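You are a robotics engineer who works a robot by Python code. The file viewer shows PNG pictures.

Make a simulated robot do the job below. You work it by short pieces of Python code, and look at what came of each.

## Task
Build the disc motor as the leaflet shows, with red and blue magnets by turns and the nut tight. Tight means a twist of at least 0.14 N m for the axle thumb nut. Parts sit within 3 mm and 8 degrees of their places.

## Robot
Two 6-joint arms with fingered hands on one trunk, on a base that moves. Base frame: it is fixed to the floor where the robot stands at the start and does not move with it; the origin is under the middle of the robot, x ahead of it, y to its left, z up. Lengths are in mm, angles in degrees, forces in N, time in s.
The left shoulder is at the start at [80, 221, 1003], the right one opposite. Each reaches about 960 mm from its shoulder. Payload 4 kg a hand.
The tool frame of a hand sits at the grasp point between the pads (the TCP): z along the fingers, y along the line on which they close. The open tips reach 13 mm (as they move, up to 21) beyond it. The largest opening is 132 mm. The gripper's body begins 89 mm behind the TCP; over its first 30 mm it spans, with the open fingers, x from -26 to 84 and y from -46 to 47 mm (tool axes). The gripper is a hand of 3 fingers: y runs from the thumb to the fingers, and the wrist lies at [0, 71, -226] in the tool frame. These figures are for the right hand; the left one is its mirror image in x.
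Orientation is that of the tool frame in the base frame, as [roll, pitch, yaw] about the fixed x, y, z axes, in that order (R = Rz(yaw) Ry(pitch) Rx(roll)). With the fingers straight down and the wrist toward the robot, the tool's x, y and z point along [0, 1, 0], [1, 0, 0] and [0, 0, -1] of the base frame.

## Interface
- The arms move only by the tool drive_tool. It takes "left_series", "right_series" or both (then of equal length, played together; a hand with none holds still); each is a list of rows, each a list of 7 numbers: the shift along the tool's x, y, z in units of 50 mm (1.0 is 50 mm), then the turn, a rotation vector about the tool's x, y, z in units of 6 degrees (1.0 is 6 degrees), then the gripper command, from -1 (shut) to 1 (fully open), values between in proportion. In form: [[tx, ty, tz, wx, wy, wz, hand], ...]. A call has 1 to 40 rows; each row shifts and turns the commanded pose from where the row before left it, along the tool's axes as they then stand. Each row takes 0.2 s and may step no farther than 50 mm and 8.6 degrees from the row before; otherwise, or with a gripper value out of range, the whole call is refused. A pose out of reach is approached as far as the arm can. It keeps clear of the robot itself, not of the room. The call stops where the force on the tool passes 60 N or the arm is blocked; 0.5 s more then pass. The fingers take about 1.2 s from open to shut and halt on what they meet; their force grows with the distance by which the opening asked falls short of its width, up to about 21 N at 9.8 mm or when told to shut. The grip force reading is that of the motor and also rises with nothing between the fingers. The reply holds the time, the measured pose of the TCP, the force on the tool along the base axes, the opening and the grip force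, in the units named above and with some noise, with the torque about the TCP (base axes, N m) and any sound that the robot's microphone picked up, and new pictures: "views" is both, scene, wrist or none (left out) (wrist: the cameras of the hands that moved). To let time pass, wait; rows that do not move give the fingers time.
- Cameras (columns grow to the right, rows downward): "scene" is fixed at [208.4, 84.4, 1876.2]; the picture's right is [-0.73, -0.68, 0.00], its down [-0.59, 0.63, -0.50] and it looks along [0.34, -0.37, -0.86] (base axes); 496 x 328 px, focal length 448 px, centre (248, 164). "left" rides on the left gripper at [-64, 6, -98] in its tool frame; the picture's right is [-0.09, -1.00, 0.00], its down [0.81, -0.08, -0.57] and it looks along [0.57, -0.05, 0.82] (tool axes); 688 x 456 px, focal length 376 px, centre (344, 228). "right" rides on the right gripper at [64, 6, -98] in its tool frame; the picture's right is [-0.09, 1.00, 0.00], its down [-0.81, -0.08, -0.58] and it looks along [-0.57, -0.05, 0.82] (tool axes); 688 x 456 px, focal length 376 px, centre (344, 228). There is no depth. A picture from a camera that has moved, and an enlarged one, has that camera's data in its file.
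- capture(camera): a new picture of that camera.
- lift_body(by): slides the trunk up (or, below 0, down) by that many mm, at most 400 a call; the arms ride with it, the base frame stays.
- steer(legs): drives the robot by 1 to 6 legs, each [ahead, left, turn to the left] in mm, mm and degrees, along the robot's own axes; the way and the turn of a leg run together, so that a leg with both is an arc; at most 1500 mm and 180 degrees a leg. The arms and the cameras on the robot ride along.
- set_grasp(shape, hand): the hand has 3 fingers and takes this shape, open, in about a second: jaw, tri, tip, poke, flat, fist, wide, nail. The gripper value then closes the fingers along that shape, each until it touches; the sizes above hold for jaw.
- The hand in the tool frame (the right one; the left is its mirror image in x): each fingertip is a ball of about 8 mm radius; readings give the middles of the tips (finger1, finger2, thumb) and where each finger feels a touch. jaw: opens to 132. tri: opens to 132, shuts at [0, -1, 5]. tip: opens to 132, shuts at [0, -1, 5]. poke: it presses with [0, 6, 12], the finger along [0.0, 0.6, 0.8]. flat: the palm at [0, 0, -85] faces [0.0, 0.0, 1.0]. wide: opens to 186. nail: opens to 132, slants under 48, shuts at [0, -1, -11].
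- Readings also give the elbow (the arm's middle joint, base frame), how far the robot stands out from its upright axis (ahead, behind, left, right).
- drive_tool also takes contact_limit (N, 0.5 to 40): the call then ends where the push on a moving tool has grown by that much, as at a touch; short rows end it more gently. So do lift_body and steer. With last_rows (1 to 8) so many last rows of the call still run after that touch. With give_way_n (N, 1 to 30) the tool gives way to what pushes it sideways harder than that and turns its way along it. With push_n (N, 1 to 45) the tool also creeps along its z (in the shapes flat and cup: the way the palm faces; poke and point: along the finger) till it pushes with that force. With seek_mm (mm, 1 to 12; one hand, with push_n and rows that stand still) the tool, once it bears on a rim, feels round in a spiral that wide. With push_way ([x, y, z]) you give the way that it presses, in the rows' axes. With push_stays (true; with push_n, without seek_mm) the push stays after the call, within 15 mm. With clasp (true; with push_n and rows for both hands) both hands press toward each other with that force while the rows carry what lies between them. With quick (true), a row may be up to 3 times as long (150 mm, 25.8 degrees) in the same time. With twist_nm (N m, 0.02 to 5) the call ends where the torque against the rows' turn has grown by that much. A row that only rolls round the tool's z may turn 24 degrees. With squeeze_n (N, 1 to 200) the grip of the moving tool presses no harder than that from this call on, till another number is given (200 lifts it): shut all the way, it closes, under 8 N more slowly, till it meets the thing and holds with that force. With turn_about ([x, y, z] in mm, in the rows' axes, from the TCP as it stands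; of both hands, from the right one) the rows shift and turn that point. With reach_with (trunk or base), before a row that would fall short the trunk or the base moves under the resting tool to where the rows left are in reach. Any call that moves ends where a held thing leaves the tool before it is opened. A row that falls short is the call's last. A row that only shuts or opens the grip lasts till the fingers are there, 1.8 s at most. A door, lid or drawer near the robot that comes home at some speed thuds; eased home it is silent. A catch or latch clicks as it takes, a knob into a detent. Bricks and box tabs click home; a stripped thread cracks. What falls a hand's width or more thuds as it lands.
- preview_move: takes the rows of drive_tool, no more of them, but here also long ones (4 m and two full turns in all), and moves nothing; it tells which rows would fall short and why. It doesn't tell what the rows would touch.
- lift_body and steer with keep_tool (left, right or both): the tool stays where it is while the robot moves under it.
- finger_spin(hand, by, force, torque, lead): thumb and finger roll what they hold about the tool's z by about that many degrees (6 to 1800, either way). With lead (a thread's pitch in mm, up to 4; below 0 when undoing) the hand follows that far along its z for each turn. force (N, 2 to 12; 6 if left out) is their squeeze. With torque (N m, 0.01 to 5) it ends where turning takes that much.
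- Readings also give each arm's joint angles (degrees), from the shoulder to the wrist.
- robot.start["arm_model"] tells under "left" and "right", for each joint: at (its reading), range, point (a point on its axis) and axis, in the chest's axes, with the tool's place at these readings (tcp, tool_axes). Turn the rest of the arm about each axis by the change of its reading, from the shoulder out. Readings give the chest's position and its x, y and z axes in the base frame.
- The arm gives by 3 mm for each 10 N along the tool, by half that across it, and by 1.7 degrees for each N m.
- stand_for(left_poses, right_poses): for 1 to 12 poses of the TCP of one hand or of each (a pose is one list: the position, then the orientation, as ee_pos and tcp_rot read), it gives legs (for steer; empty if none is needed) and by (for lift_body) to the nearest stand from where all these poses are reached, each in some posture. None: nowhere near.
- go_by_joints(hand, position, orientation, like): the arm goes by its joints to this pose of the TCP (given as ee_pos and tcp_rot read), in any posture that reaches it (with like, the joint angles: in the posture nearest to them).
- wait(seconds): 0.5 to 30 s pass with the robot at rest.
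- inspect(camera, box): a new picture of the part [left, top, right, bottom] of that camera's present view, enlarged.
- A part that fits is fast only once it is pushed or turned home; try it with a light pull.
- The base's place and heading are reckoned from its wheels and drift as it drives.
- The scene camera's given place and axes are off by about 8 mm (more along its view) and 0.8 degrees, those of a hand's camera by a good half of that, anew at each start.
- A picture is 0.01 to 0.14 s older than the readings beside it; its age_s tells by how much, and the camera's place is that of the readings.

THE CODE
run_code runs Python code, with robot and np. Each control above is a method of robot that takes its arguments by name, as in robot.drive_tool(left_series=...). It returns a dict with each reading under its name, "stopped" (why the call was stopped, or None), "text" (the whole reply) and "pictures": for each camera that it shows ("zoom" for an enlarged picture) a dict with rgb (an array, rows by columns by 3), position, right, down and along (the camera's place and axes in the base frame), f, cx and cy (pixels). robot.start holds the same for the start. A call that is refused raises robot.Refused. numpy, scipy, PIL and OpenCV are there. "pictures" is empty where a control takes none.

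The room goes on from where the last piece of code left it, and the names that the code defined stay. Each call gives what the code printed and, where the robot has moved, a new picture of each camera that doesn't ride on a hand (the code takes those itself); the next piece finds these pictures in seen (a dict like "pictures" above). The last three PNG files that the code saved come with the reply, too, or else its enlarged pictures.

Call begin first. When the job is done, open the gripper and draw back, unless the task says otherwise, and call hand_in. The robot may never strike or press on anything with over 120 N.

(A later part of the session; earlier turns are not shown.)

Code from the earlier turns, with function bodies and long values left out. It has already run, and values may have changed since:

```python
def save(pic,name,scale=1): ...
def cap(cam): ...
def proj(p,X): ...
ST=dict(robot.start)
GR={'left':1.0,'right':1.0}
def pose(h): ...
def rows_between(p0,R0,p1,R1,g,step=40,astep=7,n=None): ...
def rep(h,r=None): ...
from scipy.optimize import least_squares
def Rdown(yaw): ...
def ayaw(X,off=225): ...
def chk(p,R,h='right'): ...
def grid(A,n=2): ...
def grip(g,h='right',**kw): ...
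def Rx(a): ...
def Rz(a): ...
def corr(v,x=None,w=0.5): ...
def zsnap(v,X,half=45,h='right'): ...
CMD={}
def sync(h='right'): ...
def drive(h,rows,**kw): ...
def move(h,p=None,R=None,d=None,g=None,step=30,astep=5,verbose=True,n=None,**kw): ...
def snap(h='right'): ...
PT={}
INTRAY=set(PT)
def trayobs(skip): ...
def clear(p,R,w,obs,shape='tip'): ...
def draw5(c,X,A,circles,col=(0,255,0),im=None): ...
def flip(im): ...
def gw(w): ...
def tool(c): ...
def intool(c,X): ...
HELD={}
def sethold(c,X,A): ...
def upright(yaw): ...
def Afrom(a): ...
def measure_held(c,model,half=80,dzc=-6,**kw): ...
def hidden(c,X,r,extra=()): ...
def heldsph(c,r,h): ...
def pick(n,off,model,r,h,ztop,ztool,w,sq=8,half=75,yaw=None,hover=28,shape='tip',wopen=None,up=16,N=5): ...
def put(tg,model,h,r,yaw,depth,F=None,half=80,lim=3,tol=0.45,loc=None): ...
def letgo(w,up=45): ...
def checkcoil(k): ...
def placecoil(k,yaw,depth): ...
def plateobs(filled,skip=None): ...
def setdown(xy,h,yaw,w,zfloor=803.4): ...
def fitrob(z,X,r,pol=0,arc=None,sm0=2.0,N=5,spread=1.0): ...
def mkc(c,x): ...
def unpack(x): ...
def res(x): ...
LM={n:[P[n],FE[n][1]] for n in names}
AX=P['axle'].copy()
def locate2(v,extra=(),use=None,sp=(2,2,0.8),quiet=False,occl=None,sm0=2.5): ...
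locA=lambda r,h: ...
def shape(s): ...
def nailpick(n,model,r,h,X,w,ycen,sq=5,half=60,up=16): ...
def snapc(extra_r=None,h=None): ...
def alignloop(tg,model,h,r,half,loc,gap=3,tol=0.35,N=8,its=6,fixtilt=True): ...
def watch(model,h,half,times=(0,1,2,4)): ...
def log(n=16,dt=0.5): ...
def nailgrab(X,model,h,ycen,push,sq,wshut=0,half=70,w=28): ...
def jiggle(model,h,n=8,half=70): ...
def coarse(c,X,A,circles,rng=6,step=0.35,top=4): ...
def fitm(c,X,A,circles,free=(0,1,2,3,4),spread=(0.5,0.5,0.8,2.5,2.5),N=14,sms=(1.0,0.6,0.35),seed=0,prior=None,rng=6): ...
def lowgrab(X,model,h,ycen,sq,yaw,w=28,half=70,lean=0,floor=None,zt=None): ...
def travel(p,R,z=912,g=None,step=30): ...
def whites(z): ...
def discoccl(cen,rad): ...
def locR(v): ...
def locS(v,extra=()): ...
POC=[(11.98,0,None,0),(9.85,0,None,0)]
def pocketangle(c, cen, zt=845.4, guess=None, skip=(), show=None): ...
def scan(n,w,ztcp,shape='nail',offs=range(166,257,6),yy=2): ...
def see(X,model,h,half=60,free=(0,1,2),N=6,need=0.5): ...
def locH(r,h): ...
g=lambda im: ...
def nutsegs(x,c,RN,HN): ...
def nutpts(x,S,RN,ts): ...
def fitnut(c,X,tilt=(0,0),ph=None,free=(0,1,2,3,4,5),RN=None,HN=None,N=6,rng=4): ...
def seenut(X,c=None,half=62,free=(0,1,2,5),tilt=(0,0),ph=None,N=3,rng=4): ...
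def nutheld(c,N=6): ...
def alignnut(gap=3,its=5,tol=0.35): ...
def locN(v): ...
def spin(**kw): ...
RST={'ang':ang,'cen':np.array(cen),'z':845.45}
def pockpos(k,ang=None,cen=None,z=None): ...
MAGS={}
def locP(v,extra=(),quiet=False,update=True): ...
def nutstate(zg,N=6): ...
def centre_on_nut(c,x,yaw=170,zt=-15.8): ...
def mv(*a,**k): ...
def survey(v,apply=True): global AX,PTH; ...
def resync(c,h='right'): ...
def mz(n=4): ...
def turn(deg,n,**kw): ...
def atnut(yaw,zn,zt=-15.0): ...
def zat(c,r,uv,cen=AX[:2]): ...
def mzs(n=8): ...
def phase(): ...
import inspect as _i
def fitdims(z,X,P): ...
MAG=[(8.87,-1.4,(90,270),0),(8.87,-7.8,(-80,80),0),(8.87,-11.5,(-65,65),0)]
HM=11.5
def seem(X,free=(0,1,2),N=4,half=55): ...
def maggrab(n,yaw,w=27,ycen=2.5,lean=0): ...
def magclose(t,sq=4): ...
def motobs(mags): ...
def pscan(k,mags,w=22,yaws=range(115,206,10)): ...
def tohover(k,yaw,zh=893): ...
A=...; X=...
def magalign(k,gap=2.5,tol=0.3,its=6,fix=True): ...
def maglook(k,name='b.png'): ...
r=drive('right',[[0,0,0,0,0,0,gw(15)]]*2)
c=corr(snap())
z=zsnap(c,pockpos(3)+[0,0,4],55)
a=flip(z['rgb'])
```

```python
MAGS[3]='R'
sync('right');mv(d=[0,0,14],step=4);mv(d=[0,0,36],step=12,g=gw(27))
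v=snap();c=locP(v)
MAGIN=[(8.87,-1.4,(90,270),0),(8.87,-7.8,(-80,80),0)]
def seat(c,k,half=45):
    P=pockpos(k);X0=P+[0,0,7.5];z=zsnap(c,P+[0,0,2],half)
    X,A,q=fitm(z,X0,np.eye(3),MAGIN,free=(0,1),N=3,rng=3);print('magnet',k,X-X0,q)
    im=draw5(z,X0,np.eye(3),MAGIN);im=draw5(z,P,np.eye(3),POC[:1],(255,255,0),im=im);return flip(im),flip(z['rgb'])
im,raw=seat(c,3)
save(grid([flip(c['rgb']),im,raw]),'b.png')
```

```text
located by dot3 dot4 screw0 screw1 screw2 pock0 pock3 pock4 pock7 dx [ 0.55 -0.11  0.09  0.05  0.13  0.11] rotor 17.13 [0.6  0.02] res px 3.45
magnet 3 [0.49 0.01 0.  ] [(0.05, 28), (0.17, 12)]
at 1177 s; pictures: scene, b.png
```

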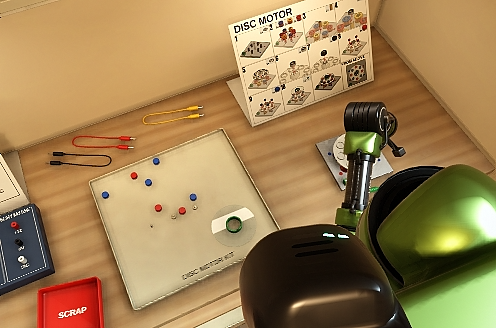

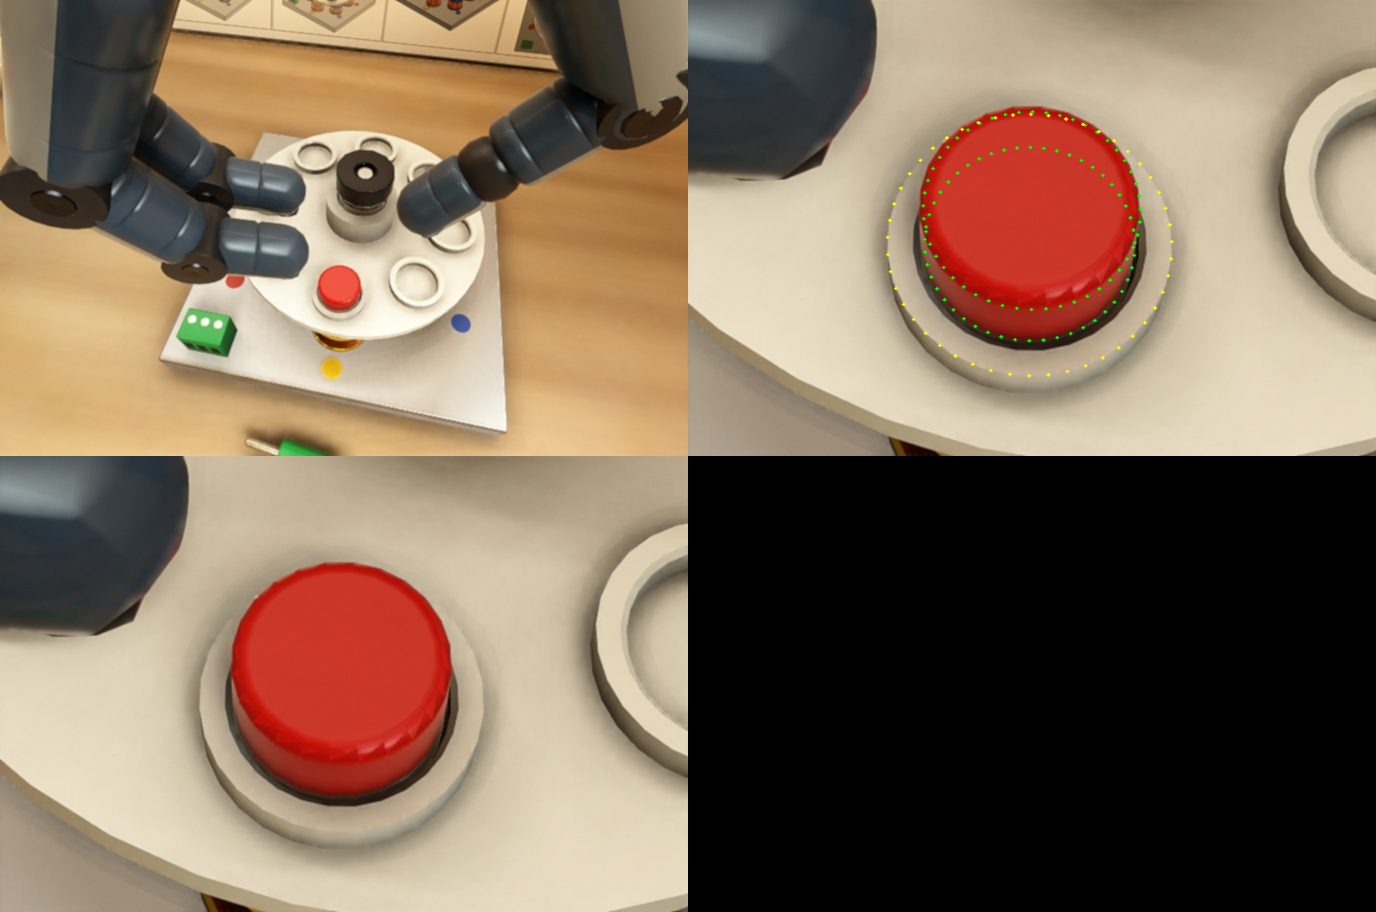

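```python
src=_i.getsource(locP)
old="    s=least_squares(lambda x:np.r_[rs(x)/0.1,x[:3]/np.array([2,2,0.8]),x[3:6]/0.1,x[6]/3,x[7:9]/0.2,x[9]/0.05],np.zeros(10),loss='soft_l1')\n"
new="""    while True:
        s=least_squares(lambda x:np.r_[rs(x)/0.1,x[:3]/np.array([2,2,0.8]),x[3:6]/0.1,x[6]/3,x[7:9]/0.2,x[9]/0.05],np.zeros(10),loss='soft_l1')
        if np.abs(rs(s.x)).max()<0.4 or len(ob)<=4: break
        full=list(ob);cs=[]
        for j in range(len(full)):
            ob[:]=full[:j]+full[j+1:]
            cs.append(least_squares(lambda x:np.r_[rs(x)/0.1,x[:3]/np.array([2,2,0.8]),x[3:6]/0.1,x[6]/3,x[7:9]/0.2,x[9]/0.05],np.zeros(10),loss='soft_l1').cost)
        j=int(np.argmin(cs));ob[:]=full[:j]+full[j+1:]
        if not quiet: print('  dropped',full[j][0])
"""
assert old in src
src=src.replace(old,new).replace("ex=list(extra)+[","ex=list(extra)+[np.r_[pockpos(j)[:2],849,9] for j in MAGS if False]+[")
exec(src);LOCPSRC=src
c=locP(snap())
for n in ('mR2','mR1','mR4','mB3','mB1','mB2','mB4'): scan(n,27,806.2-4,offs=range(160,257,6))
```

```text
located by dot3 dot4 screw0 screw1 screw2 pock0 pock3 pock4 pock7 dx [ 0.59 -0.05  0.03  0.04  0.14  0.11] rotor 17.13 [0.62 0.03] res px 0.07
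mR2 az 4: 160:9.6 166:6.6 172:4.1 178:2.3 184:1.6peg3 190:1.7peg3 196:2.5 202:4.3 208:3.3 214:2.0 220:1.6peg3 226:1.8peg3 232:3.0 238:4.9 244:2.6 250:1.0peg2 256:0.2peg2
mR1 az 0: 160:-2.9peg1 166:-2.0peg1 172:-3.7peg2 178:-4.6peg2 184:-5.7peg2 190:-5.8peg2 196:-5.8peg2 202:-5.8peg2 208:-5.8peg2 214:-5.4peg2 220:-4.0peg2 226:-2.0peg2 232:0.1peg2 238:2.3 244:4.5 250:6.7 256:8.7
mR4 az 2: 160:14.1 166:14.7 172:14.4 178:12.3 184:9.3 190:6.6 196:4.4 202:2.5 208:1.0rim 214:-0.3rim 220:-1.3rim 226:-2.0rim 232:-2.6rim 238:-3.0rim 244:-3.1rim 250:-3.1rim 256:-3.7mB3
mB3 az 1: 160:9.1 166:11.8 172:14.0 178:16.0 184:18.1 190:18.1 196:15.6 202:13.8 208:12.9 214:12.9 220:13.8 226:15.5 232:18.0 238:15.9 244:12.8 250:9.7 256:6.7
mB1 az -4: 160:-1.5mR1 166:-3.4mR1 172:-3.9mR1 178:-3.9mR1 184:-3.4peg1 190:-5.0peg1 196:-5.8peg1 202:-5.8peg1 208:-5.8peg1 214:-5.8peg1 220:-5.2peg1 226:-4.5peg1 232:-3.3peg1 238:-1.6peg1 244:-2.6peg1 250:-4.1peg1 256:-4.7peg1
mB2 az -3: 160:-5.8rim 166:-3.6rim 172:-1.7rim 178:-0.6rim 184:-2.9rim 190:-5.0rim 196:-6.9rim 202:-7.7rim 208:-9.0rim 214:-9.0rim 220:-8.6rim 226:-7.5rim 232:-6.6rim 238:-5.8rim 244:-5.4rim 250:-5.1rim 256:-5.2rim
mB4 az 9: 160:-6.9rim 166:-7.0rim 172:-7.0rim 178:-7.0rim 184:-7.0rim 190:-6.9rim 196:-6.3rim 202:-5.7rim 208:-5.0rim 214:-3.7rim 220:-1.9rim 226:0.5rim 232:3.6 238:6.7 244:9.0 250:11.0 256:9.6
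at 1178 s; pictures: scene, 2345_zoom.png, 2346_zoom.png, 2347_zoom.png
```

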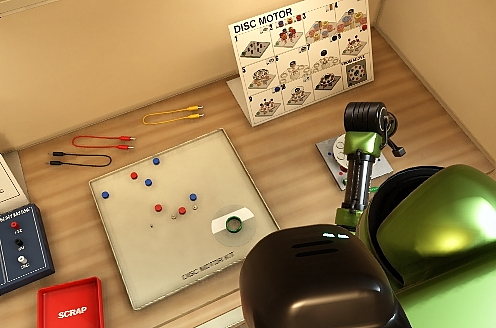

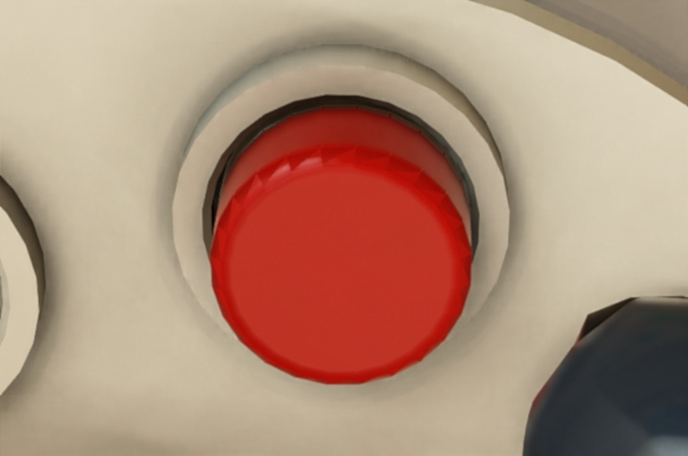

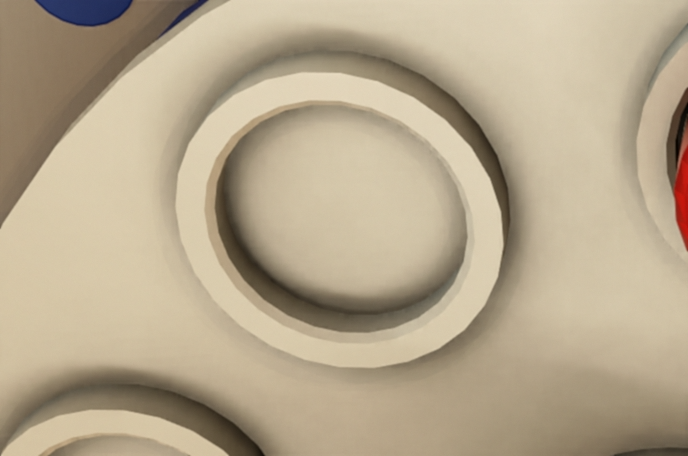

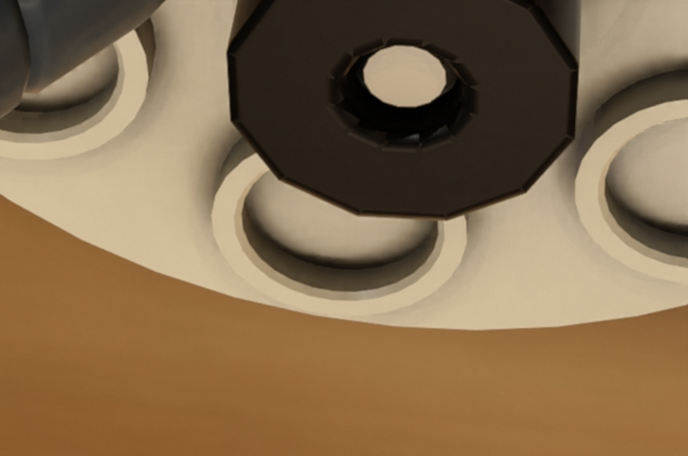

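```python
def fetch(n,off,w=22,zh=838):
    yaw=ayaw(PT[n],off);R=Rdown(yaw);p=np.r_[PT[n][:2],zh]-R@[0,2.5,0]
    print('yaw',yaw,'clear',clear(np.r_[p[:2],802.2],R,w+1,trayobs(n),'nail'),chk(np.r_[p[:2],802],R))
    travel(p,R,z=900,g=gw(w))
    c,X,t,im=maggrab(n,yaw,w=w)
    if not(-15.5<t[2]<-12.6) or abs(t[0])>2 or abs(t[1]-2.5)>2.2:
        save(grid([flip(c['rgb']),im]),'a.png');raise Exception('not as expected')
    c=magclose(t)
    if not 8<ST['right_grip_width']<12.5: raise Exception('grip width')
    INTRAY.discard(n);return c
sync('right');c=fetch('mR2',203)
```

```text
yaw 207.75278470680033 clear (6.1, 'peg3') ([-22.0, 21.0, 74.0, -38.0, -84.0, -105.0], 'elbow z', 1037, 'depth', 369)
right pos [ 718.2 -116.3  838.2] rot [-179.8    0.  -152.1] F [-0.3  0.  -0.2] M [0.   0.   0.01] w 21.7 gf 0.1 stop None t 1185.1
seen [ 717.03 -113.06  815.7 ] [(0.18, 9), (0.03, 24), (0.06, 18)] in tool [ 0.29  3.86 22.68]
seen [ 716.87 -113.2   815.7 ] [(0.11, 21), (0.04, 20), (0.08, 13)] in tool [-0.45  2.27 -0.54]
right pos [ 718.1 -116.1  802.5] rot [ 179.7   -0.2 -152.2] F [0.5 0.1 0.2] M [-0.02  0.    0.04] w 21.4 gf 0.1 stop stopped in row 6 (right hand): the force on the tool changed by as much as was asked; the commanded pose now lies on the row's line, as far along as the tool got t 1190.4
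None
seen [ 715.29 -113.84  817.02] [(0.0, 30), (-0.0, 20), (0.02, 16)] in tool [  1.38   2.94 -14.21]
right pos [ 718.4 -115.8  802.6] rot [ 179.7   -0.2 -152.2] F [ 0.1 -0.3  0. ] M [-0.01 -0.02 -0.01] w 9.5 gf 3.5 stop None t 1192.2
[[11.6, 12.1, -11.7], [-12.3, 12.7, -10.1], [0.6, -13.8, -10.8]] [[5.6, 8.0, -9.4], [-7.5, 8.5, -6.4], [1.3, -7.2, -12.2]]
right pos [ 718.2 -115.2  819.2] rot [ 179.7   -0.1 -152.2] F [ 0.   0.1 -0.3] M [ 0.   -0.02  0.02] w 9.6 gf 4.3 stop None t 1193.4
[[5.9, 8.4, -8.8], [-6.9, 7.6, -8.9], [0.9, -7.2, -11.7]]
fit [(-0.01, 24), (-0.03, 17), (0.01, 15)] tilt [-3.69  2.76]
held at [  0.87   3.27 -14.04] tilt in tool [2.16 4.42]
at 1194 s; pictures: scene, a.png
```

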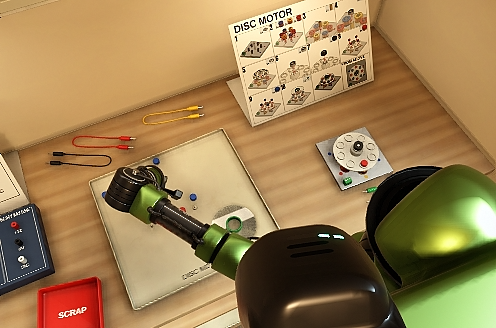

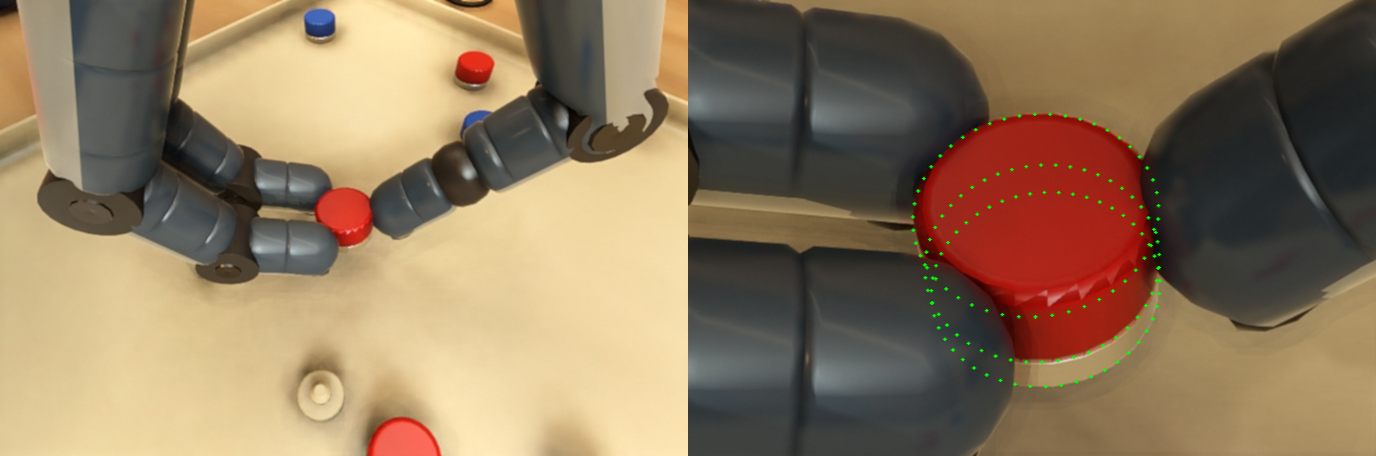

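```python
def tohover(k,yaw,zh=893,tilt=(1.5,2.0)):
    a=np.radians(tilt);a=np.r_[a,-np.sqrt(1-a@a)];keep=HELD['a'];HELD['a']=a;R=upright(yaw);HELD['a']=keep
    P=pockpos(k);B=HELD['X']-a*HM
    p=np.r_[P[:2],zh]-R@B
    print('clear',clear(P+[0,0,-1.3]-R@B,R,15,motobs(MAGS),'nail'),chk(P-R@B,R))
    travel(p,R,z=900,step=22)
    v=snap();c=corr(v);resync(c)
    X,A,im=measure_held(c,MAG,half=55,dzc=-4,N=4)
    c=locP(v,extra=heldsph(c,9,HM))
    save(grid([flip(c['rgb']),im]),'a.png')
    if c['n']<4 or np.abs(c['dx'][:3]).max()>2.5: raise Exception('check the plate')
    return v,c
v,c=tohover(7,135)
c,e=magalign(7,gap=2.0,tol=0.35,fix=False)
```

```text
clear (15.5, 'hub') ([40.0, 24.0, 76.0, -38.0, -96.0, -102.0], 'elbow z', 1046, 'depth', 393)
right pos [ 468.6 -608.5  889.9] rot [178.   -1.3 135.1] F [-0.7  0.   0.4] M [-0.02  0.02  0.  ] w 9.8 gf 4.4 stop None t 1202.9
fit [(-0.01, 24), (-0.01, 18), (-0.0, 14)] tilt [2.43 1.65]
held at [  0.87   3.29 -14.46] tilt in tool [0.69 4.89]
located by pock0 pock5 pock6 pock7 dx [-1.15 -0.42 -0.66  0.01  0.01 -0.  ] rotor 17.1 [0.63 0.03] res px 0.07
located by pock0 pock5 pock6 pock7 dx [-1.17 -0.41 -0.67  0.01  0.01 -0.  ] rotor 17.1 [0.64 0.03] res px 0.05
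fit [(0.0, 24), (0.01, 16), (-0.0, 14)] tilt [1.85 0.32]
held at [  1.02   3.21 -14.74] tilt in tool [0.17 3.55]
bottom - pocket [-3.52  0.75 47.54]
located by pock0 pock5 pock6 dx [-1.1  -0.35 -1.02 -0.04  0.   -0.  ] rotor 17.13 [0.65 0.04] res px 0.39
fit [(-0.01, 24), (0.01, 18), (0.0, 16)] tilt [2.14 0.48]
held at [  1.03   3.24 -14.77] tilt in tool [-0.01  3.9 ]
bottom - pocket [ 0.31 -0.4   6.56]
located by pock0 pock5 dx [-0.42 -0.38 -0.46  0.    0.   -0.  ] rotor 17.11 [0.65 0.04] res px 0.06
fit [(-0.01, 23), (-0.01, 19), (0.0, 15)] tilt [2.16 0.26]
held at [  1.04   3.27 -14.79] tilt in tool [-0.14  3.82]
bottom - pocket [0.36 0.19 1.71]
located by pock0 pock5 dx [-0.74 -0.52 -0.35  0.    0.   -0.  ] rotor 16.98 [0.66 0.05] res px 0.31
fit [(-0.0, 25), (-0.0, 18), (0.01, 16)] tilt [ 2.04 -0.22]
held at [  1.04   3.19 -14.84] tilt in tool [-0.36  3.36]
bottom - pocket [-0.22  0.11  2.02]
at 1208 s; pictures: scene, a.png, b.png
```

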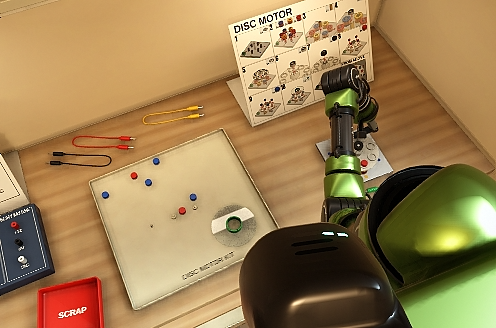

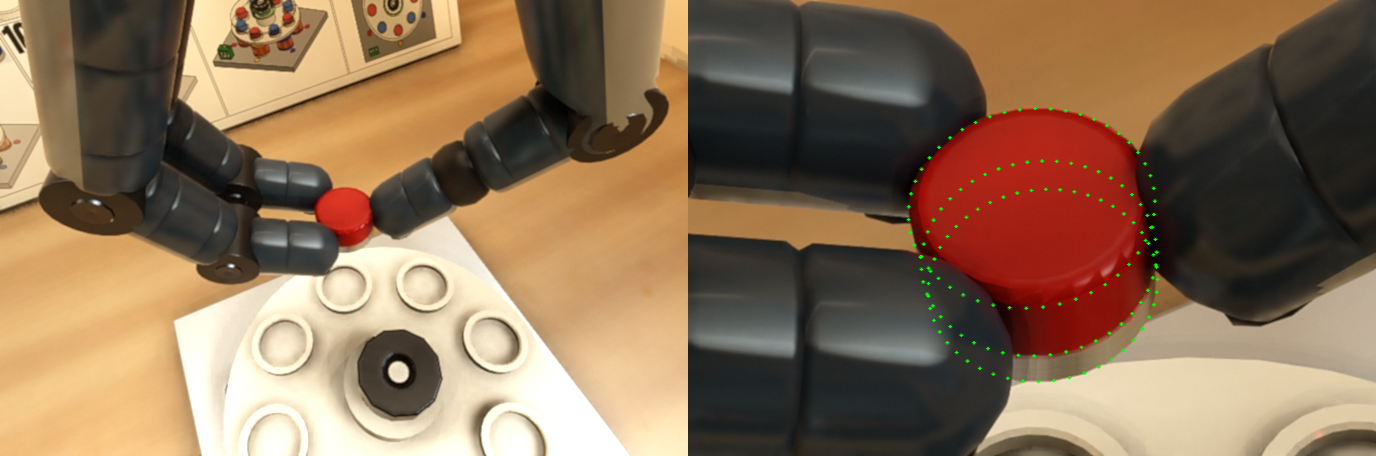

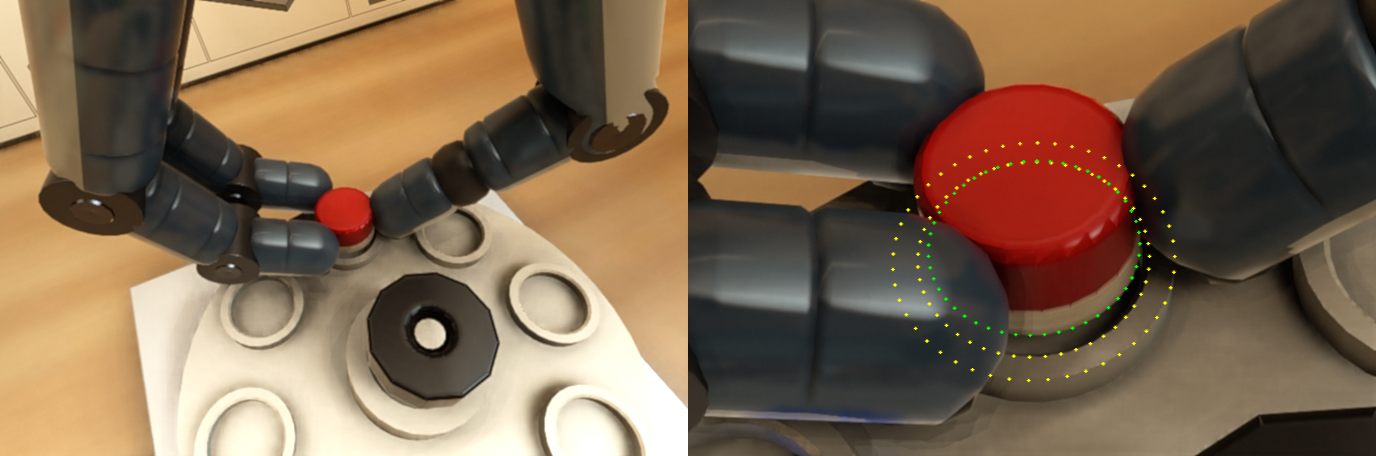

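```python
MAG=[(9.0,-1.42,(90,270),0),(9.0,-7.92,(-80,80),0),(9.0,-11.7,(-65,65),0)];HM=11.7
MAGIN=MAG[:2]
c,e=magalign(7,gap=1.5,tol=0.35,fix=False)
r=move('right',d=[-e[0]*0.5,-e[1]*0.5,-(e[2]+2.2)],step=0.75,contact_limit=1.2);print(r.get('right_touch'))
c=corr(snap());z=zsnap(c,pockpos(7)+[0,0,4],55)
save(grid([flip(c['rgb']),flip(z['rgb'])]),'a.png')
```

```text
located by pock0 pock5 dx [-0.77 -0.61 -0.35  0.    0.   -0.  ] rotor 16.98 [0.67 0.05] res px 0.02
fit [(-0.01, 24), (-0.0, 18), (0.0, 15)] tilt [2.05 0.1 ]
held at [ -0.01   3.12 -13.46] tilt in tool [-0.14  3.6 ]
bottom - pocket [ 0.5  -0.68  0.42]
located by pock0 pock5 dx [-0.96 -0.02  0.69 -0.01  0.   -0.  ] rotor 17.01 [0.68 0.05] res px 0.11
fit [(-0.01, 24), (-0.0, 18), (0.03, 16)] tilt [ 1.84 -0.55]
held at [  0.07   3.11 -13.61] tilt in tool [-0.51  3.04]
bottom - pocket [ 0.16 -0.09  2.27]
right pos [ 471.  -608.4  842.1] rot [177.9  -1.2 135.1] F [0.2 0.  0.7] M [ 0.01 -0.03  0.01] w 9.7 gf 4.0 stop None t 1211.3
[[6.4, 7.9, -9.2], [-6.7, 7.9, -7.8], [0.3, -6.6, -11.8]]
at 1212 s; pictures: scene, b.png, a.png
```

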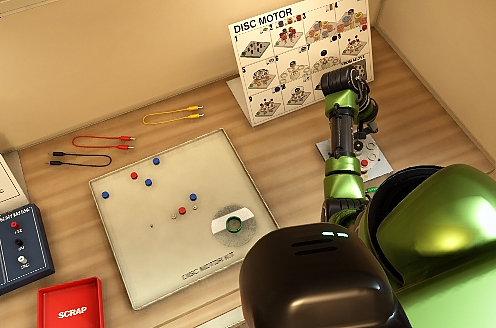

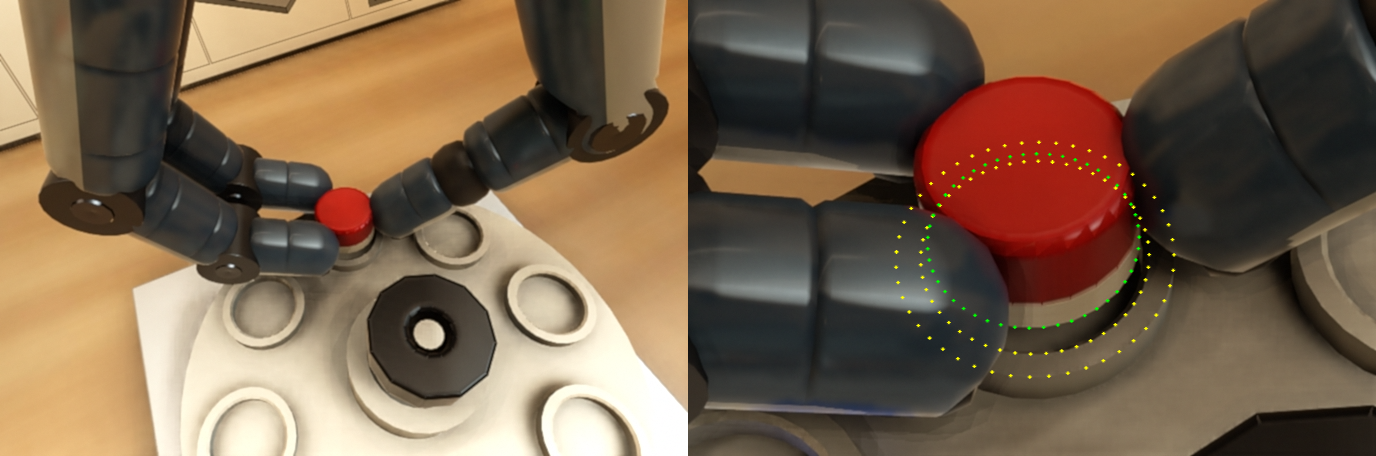

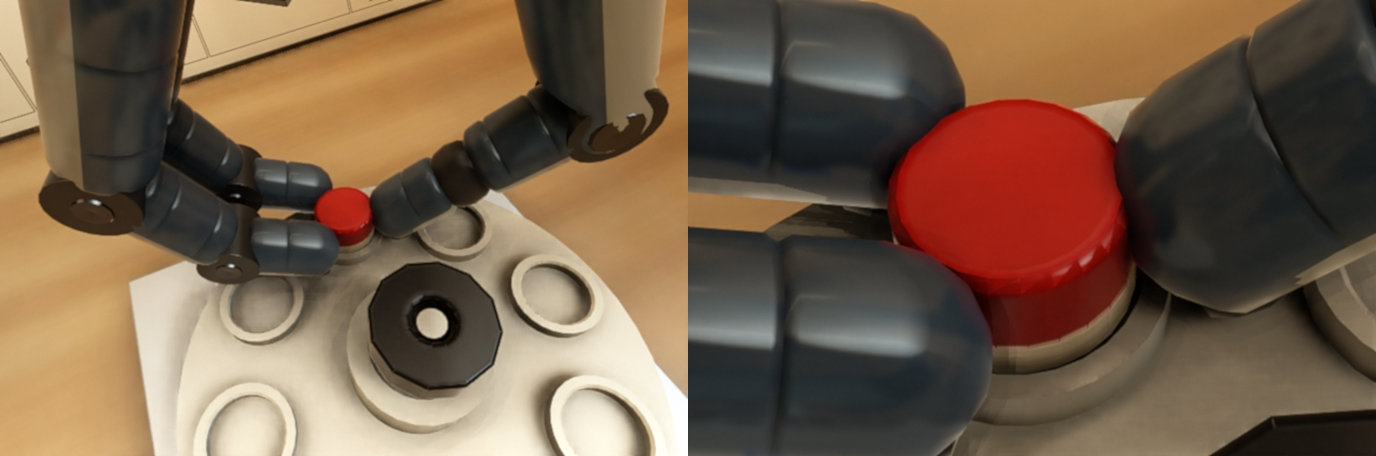

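```python
def release(k,col,w=15):
    r=drive('right',[[0,0,0,0,0,0,gw(w)]]*2);rep('right',r);print(r.get('right_touch'))
    c=corr(snap());z=zsnap(c,pockpos(k)+[0,0,4],55);a=flip(z['rgb'])
    MAGS[k]=col
    resync(c);mv(d=[0,0,14],step=4);mv(d=[0,0,30],step=12)
    grip(gw(27))
    v=snap();c=locP(v);im,raw=seat(c,k)
    save(grid([flip(c['rgb']),a,im,raw]),'b.png');return c
c=release(7,'R')
```

```text
right pos [ 471.  -609.   841.3] rot [178.   -1.2 135. ] F [-0.9  0.6  1.1] M [ 0.   -0.01 -0.01] w 13.6 gf 0.1 stop None t 1212.7
None
located by pock0 pock5 pock6 pock7 dx [ 0.07 -0.98  0.36 -0.01  0.02 -0.  ] rotor 18.2 [0.67 0.06] res px 2.3
magnet 7 [-0.05 -0.28  0.  ] [(-0.0, 30), (0.04, 18)]
at 1217 s; pictures: scene, b.png
```

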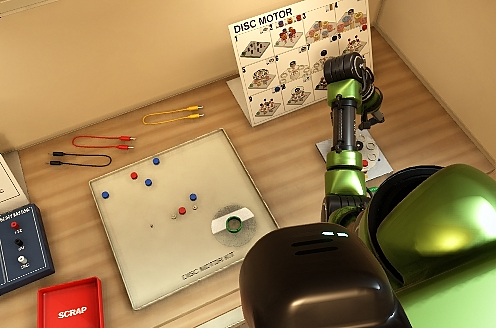

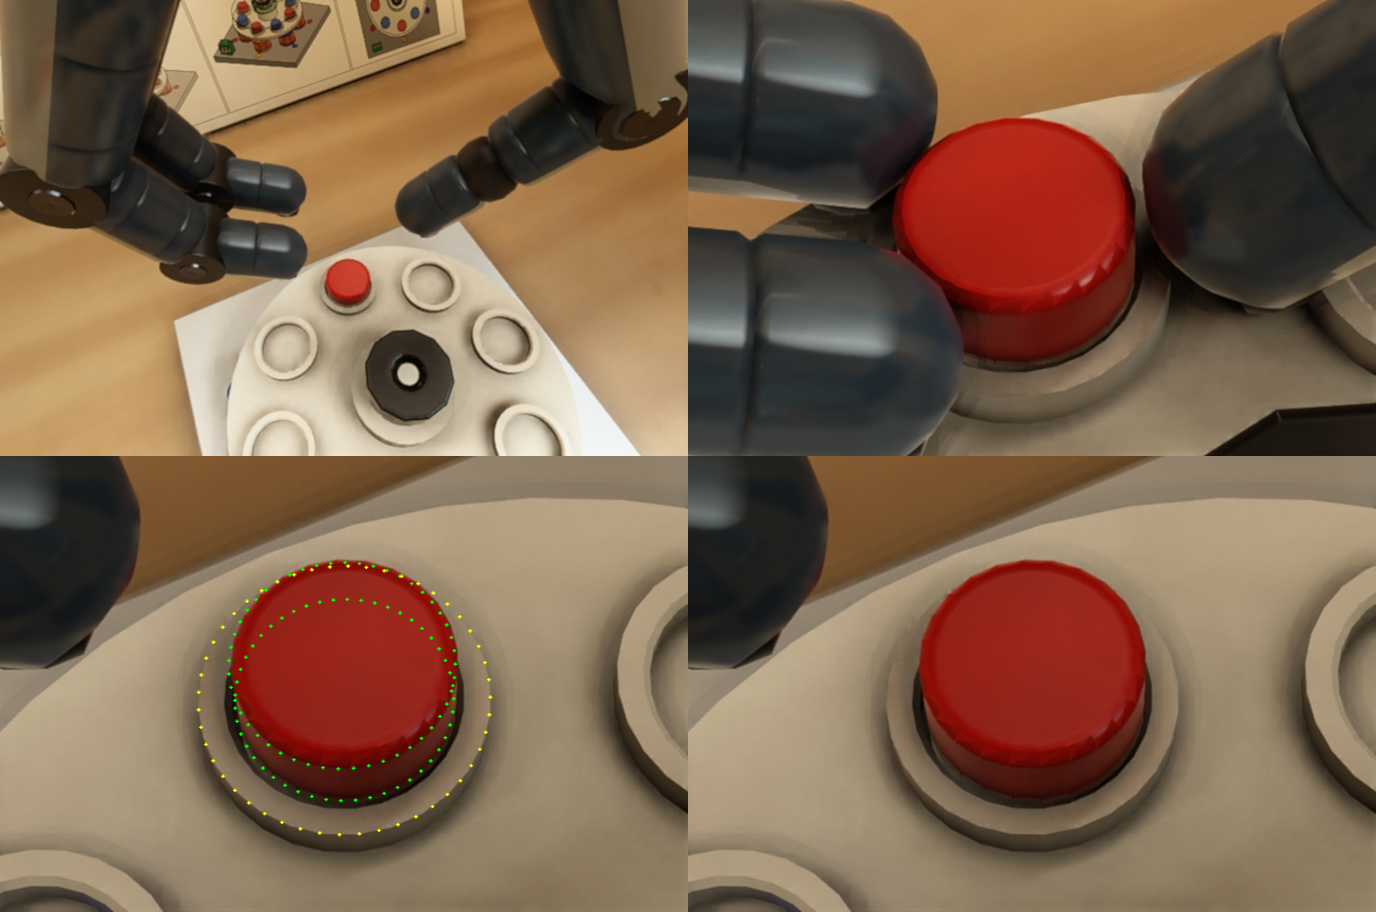

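```python
print({k:(np.round(v[0],1),v[1],round(np.linalg.norm(v[0][:2]-AX[:2]),1)) for k,v in LM.items()})
resync(c);mv(np.r_[CMD['right'][0][:2],905],step=15)
print(shape('tip'))
R=Rdown(195);p=np.r_[AX[:2]+[0.3,0.3],905]-R@[0,0.5,0]
print(chk(p-[0,0,60],R),chk(p-[0,0,60],Rdown(120)))
GR['right']=1.0
travel(p,R,z=905,g=1.0)
v=snap();c=locP(v);print(ST['right_fingertips'],ST['right_grip_width']);print('axle in tool',intool(c,np.r_[RST['cen'],840]))
save(flip(c['rgb']),'a.png')
```

```text
{'axle': (array([ 431.9, -586.8,  872.4]), 2.97, np.float64(0.0)), 'coil0': (array([ 472.7, -606.2,  832.9]), 14.9, np.float64(45.2)), 'coil1': (array([ 468.8, -561.4,  832.9]), 14.9, np.float64(44.8)), 'coil2': (array([ 428.3, -542. ,  832.9]), 14.9, np.float64(44.9)), 'coil3': (array([ 391.2, -566.8,  832.9]), 14.9, np.float64(45.3)), 'coil4': (array([ 395. , -612.2,  832.9]), 14.9, np.float64(44.8)), 'coil5': (array([ 435.4, -631.5,  832.9]), 14.9, np.float64(44.9)), 'dot1': (array([ 487.9, -548.4,  813.1]), 4.95, np.float64(67.9)), 'dot2': (array([ 426.8, -518.9,  813.1]), 4.95, np.float64(68.1)), 'dot3': (array([ 370.6, -557.2,  813.1]), 4.95, np.float64(68.1)), 'dot4': (array([ 375.6, -624.9,  813.1]), 4.95, np.float64(68.0)), 'dot5': (array([ 436.7, -654.4,  813.1]), 4.95, np.float64(67.8)), 'screw0': (array([ 396.8, -512.1,  831. ]), np.float64(1.807179107954074), np.float64(82.5)), 'screw1': (array([ 399.4, -506.7,  831. ]), np.float64(1.8069455234703087), np.float64(86.4)), 'screw2': (array([ 402. , -501.3,  831. ]), np.float64(1.8075306035235255), np.float64(90.6)), 'dot0': (array([ 493.1, -616.1,  813.1]), 4.95, np.float64(67.8)), 'hub': (array([ 432.4, -587. ,  856.4]), 16.97, np.float64(0.6)), 'pock0': (array([ 475.3, -573.2,  845.4]), 11.98, np.float64(45.4)), 'pock1':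 (array([ 453. , -546.9,  845.4]), 11.98, np.float64(45.1)), 'pock2': (array([ 418.6, -544.2,  845.4]), 11.98, np.float64(44.6)), 'pock3': (array([ 392.4, -566.5,  845.4]), 11.98, np.float64(44.4)), 'pock4': (array([ 389.6, -600.8,  845.4]), 11.98, np.float64(44.6)), 'pock5': (array([ 411.9, -627. ,  845.4]), 11.98, np.float64(45.0)), 'pock6': (array([ 446.3, -629.8,  845.4]), 11.98, np.float64(45.4)), 'pock7': (array([ 472.5, -607.5,  845.4]), 11.98, np.float64(45.6))}
None
([47.0, 8.0, 99.0, -13.0, -69.0, -161.0], 'elbow z', 1006, 'depth', 300) ([41.0, 19.0, 84.0, -41.0, -106.0, -92.0], 'elbow z', 1030, 'depth', 366)
right pos [ 433.5 -585.5  906.2] rot [-179.8    0.  -165.1] F [-0.8 -0.2 -0.2] M [0.03 0.02 0.01] w 130.6 gf 0.1 stop None t 1222.1
  dropped pock3
  dropped pock7
located by screw0 screw1 screw2 pock0 pock1 pock2 pock4 pock5 pock6 dx [-0.41 -0.36 -0.16  0.    0.    0.06] rotor 18.28 [0.09 0.21] res px 1.53
[[11.8, 74.2, 6.0], [-12.3, 73.3, 5.6], [-0.1, -75.3, 3.7]] 130.6
axle in tool [ 1.04  0.02 65.93]
at 1223 s; pictures: scene, a.png
```

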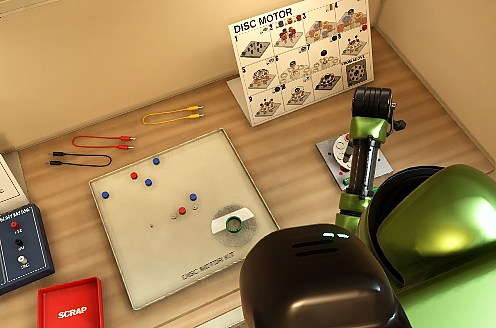

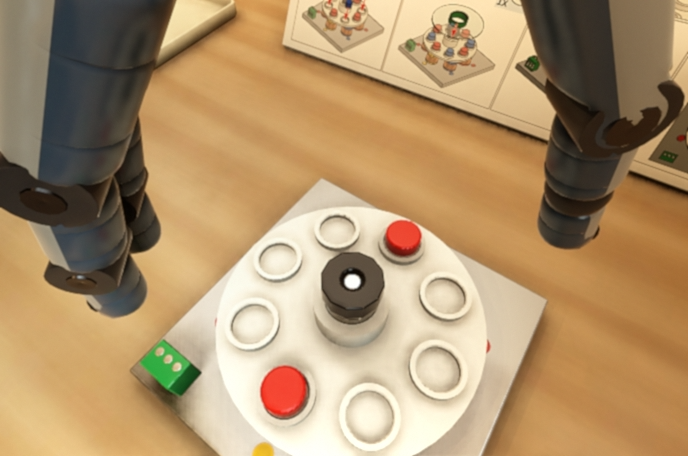

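```python
resync(c);pt,Rt=tool(c)
R=Rdown(195)@Rx(-1.2);tg=np.r_[RST['cen'],848.2]-R@[0,0.0,0]
mv(tg+[0,0,14],R,step=15)
c=locP(snap());resync(c);print(intool(c,np.r_[RST['cen'],840]))
r=move('right',tg,R,step=3,contact_limit=2);print(r.get('right_touch'))
c=locP(snap());print(intool(c,np.r_[RST['cen'],840]))
if not r['stopped']:
    r=grip(gw(112),squeeze_n=3);rep('right',r);print(ST['right_fingertips'],r.get('right_touch'))
save(flip(cap('right')['rgb']),'a.png')
```

```text
dropped pock3
  dropped pock7
located by dot3 screw0 screw1 pock0 pock1 pock2 pock4 pock5 pock6 dx [ 0.3  -0.5   0.02 -0.02 -0.04  0.08] rotor 18.29 [0.07 0.19] res px 0.09
[-0.05 -1.45 22.53]
right pos [ 431.6 -587.   847.7] rot [ 179.1   -0.2 -165.3] F [-0.2  0.6 -0.3] M [0.02 0.01 0.01] w 130.6 gf 0.0 stop None t 1225.8
None
  dropped pock3
  dropped pock7
located by dot3 pock0 pock1 pock2 pock4 pock5 pock6 dx [ 0.09 -0.   -0.21  0.05 -0.06  0.04] rotor 18.17 [0.01 0.08] res px 0.51
[-0.14  0.43  7.53]
right pos [ 431.7 -587.4  847.8] rot [ 179.    -0.4 -165.1] F [-0.5 -0.4 -0.3] M [-0.01  0.01  0.02] w 116.5 gf 2.9 stop None t 1227.6
[[12.3, 66.1, 5.2], [-11.5, 65.5, 5.3], [-0.3, -67.9, 4.0]] [[9.7, 60.6, 7.3], [-10.8, 59.9, 7.4], [-0.3, -60.8, 4.1]]
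at 1228 s; pictures: scene, a.png
```

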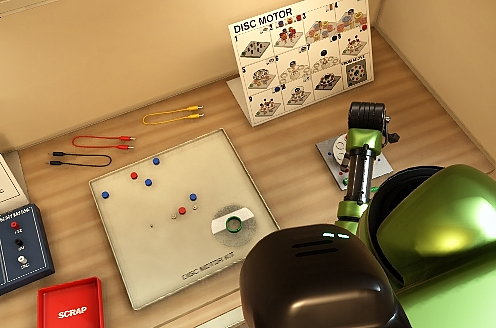

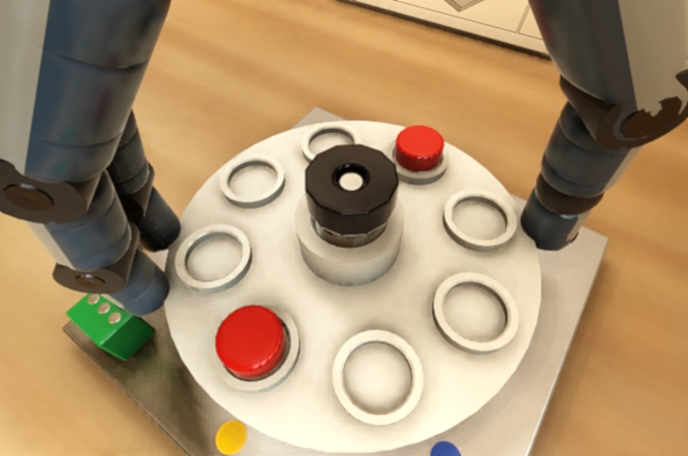

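```python
def spin(deg,n,**kw):
    p0,R0=CMD['right'];rows=[];cen=np.r_[RST['cen'],0];pp,RR=p0,R0
    for i in range(1,n+1):
        s=i/n;s=s*s*(3-2*s)*0.5+s*0.5
        Q=Rz(deg*s);p=cen+Q@(p0-cen);R=Q@R0
        rows+=rows_between(pp,RR,p,R,GR['right'],n=1);pp,RR=p,R
    return drive('right',rows,**kw)
y0=np.degrees(np.arctan2(*pose('right')[1][[1,0],0]))
r=spin(-75,20,contact_limit=4);rep('right',r);print(r.get('right_touch'))
y1=np.degrees(np.arctan2(*pose('right')[1][[1,0],0]));dy=(y1-y0+180)%360-180;print(dy)
r=drive('right',[[0,0,0,0,0,0,1.0]]*2);rep('right',r)
RST['ang']+=dy
mv(d=[0,0,50],step=10)
print(ST['right_joint angles'])
v=snap();c=locP(v);save(flip(c['rgb']),'a.png')
```

```text
right pos [ 431.6 -586.5  848. ] rot [179.    0.3 119.9] F [-1.7 -0.8  1.4] M [-0.01 -0.01 -0.02] w 114.5 gf 3.2 stop None t 1232.3
[[10.5, 60.4, 8.1], [-11.2, 60.2, 8.2], [-0.9, -61.5, 4.3]]
-75.0
right pos [ 431.8 -587.3  847.5] rot [179.    0.2 119.9] F [ 1.1  0.3 -0.3] M [0.01 0.04 0.03] w 131.2 gf 0.0 stop None t 1233.7
[41.7, 20.4, 0.0, 91.2, -41.9, -111.5, -97.9]
located by dot3 pock0 pock1 pock2 pock3 pock4 pock5 pock6 pock7 dx [-0.85 -0.37  0.26 -0.06 -0.08  0.02] rotor -55.49 [ 0.36 -0.24] res px 3.27
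at 1236 s; pictures: scene, a.png
```

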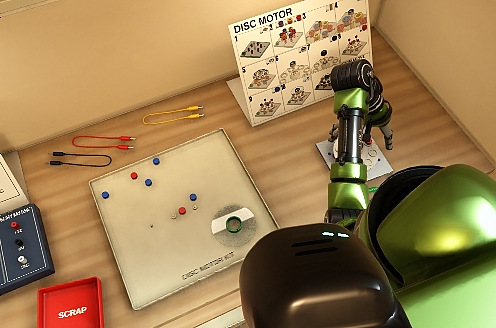

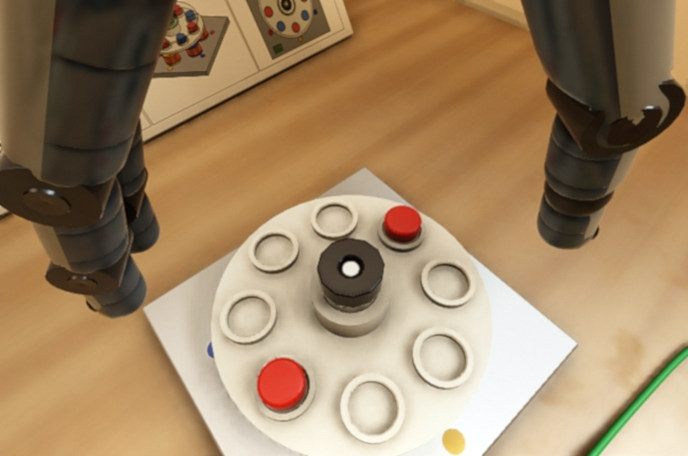

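```python
FILLED=[(11.98,0,(-95,95),0),(9.0,6.4,(95,265),0),(9.85,0,(-70,70),0)]
def locP(v,extra=(),quiet=False,update=True):
    c=corr(v) if 'Rc' in v else v;ob=[];oc=discoccl(np.r_[AX[:2],840],62.5)
    ex=list(extra)+[np.r_[AX[:2],849,17],np.r_[AX[:2],866,13]]
    items=[(nm,X,r,None) for nm,(X,r) in LM.items() if nm.startswith(('screw','dot')) and not oc(c,X,r)]+[('pock%d'%k,pockpos(k),11.98,k) for k in range(8)]
    for nm,X,r,k in items:
        u=proj(c,X);hw=376*(r+4)/np.linalg.norm(X-c['position'])
        if not(hw*.5<u[0]<688-hw*.5 and hw*.5<u[1]<456-hw*.5) or hidden(c,X,r,ex+[np.r_[pockpos(j)[:2],848,9] for j in MAGS if j!=k])>0.3: continue
        z=zsnap(c,X,max(38,int(hw*(1.15 if k in MAGS else 1))))
        if k is None: f,e,frac=fitrob(z,X,r,sm0=2.5)
        elif k in MAGS:
            try:
                f,A,q=fitm(z,X,np.eye(3),FILLED,free=(0,1),N=2,rng=3,sms=(0.7,0.5,0.35));frac=0.2+sum(a[1] for a in q if a)/82
            except Exception: continue
        else:
            X0=coarse(z,X,np.eye(3),[(11.98,0,None,0),(9.85,0,None,0),(11.98,-4,(-60,60),0)],rng=3,top=1)[0]
            f,e,frac=fitrob(z,X0,r,sm0=0.7,N=2,spread=0.3)
        if frac>0.66: ob.append((nm,X,proj(c,f[:3]),k))
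    if len(ob)<2: c=dict(c);c['n']=len(ob);print('too few landmarks');return c
    def rs(x,ob):
        cc=mkc(c,x[:6]);return np.concatenate([(proj(cc,X if k is None else pockpos(k,RST['ang']+x[6],RST['cen']+x[7:9],RST['z']+x[9]))-u)*(0.6 if k in MAGS else 1) for nm,X,u,k in ob])
    fit=lambda ob:least_squares(lambda x:np.r_[rs(x,ob)/0.1,x[:3]/np.array([2,2,0.8]),x[3:6]/0.1,x[6]/3,(x[7:9]+RST['cen']-AX[:2]-[0.25,0.15])/0.25,x[9]/0.05],np.zeros(10),loss='soft_l1')
    while True:
        s=fit(ob);res=np.abs(rs(s.x,ob)).max()
        if res<0.4 or len(ob)<=3: break
        j=int(np.argmin([fit(ob[:j]+ob[j+1:]).cost for j in range(len(ob))]))
        if not quiet: print('  dropped',ob[j][0])
        ob.pop(j)
    o=mkc(c,s.x[:6]);o['n']=len(ob);o['dx']=s.x
    if update and sum(k[3] is not None for k in ob)>=2: RST['ang']+=s.x[6];RST['cen']=RST['cen']+s.x[7:9]
    if not quiet: print('located by',' '.join(b[0] for b in ob),'dx',s.x[:6],'rotor',round(RST['ang'],2),RST['cen']-AX[:2],'res px',np.round(res,2))
    return o
c=locP(snap())
resync(c);mv(np.r_[CMD['right'][0][:2],915],step=15)
shape('nail');print(ST['right_shape'],GR)
r=grip(gw(22));rep('right',r)
for k in (1,5): pscan(k,[3,7],w=15)
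save(flip(cap('right')['rgb']),'a.png')
```

```text
located by dot3 pock0 pock1 pock2 pock3 pock4 pock5 pock6 pock7 dx [-0.75 -0.33  0.25 -0.06 -0.06  0.03] rotor -55.48 [ 0.38 -0.23] res px 0.09
nail {'left': 1.0, 'right': 1.0}
right pos [ 432.3 -587.5  914.1] rot [179.    0.2 119.9] F [0.2 0.  0.7] M [ 0.03 -0.05 -0.02] w 22.6 gf 0.1 stop None t 1240.9
k1 th 349: 115:3.3 125:7.7 135:12.0 145:15.8 155:14.1 165:11.5 175:9.2 185:7.1 195:4.0 205:0.1hub
k5 th 169: 115:-9.5nut 125:-4.7hub 135:-1.2hub 145:2.7hub 155:5.6 165:7.7 175:10.1 185:12.8 195:13.7 205:9.9
at 1241 s; pictures: scene, a.png
```

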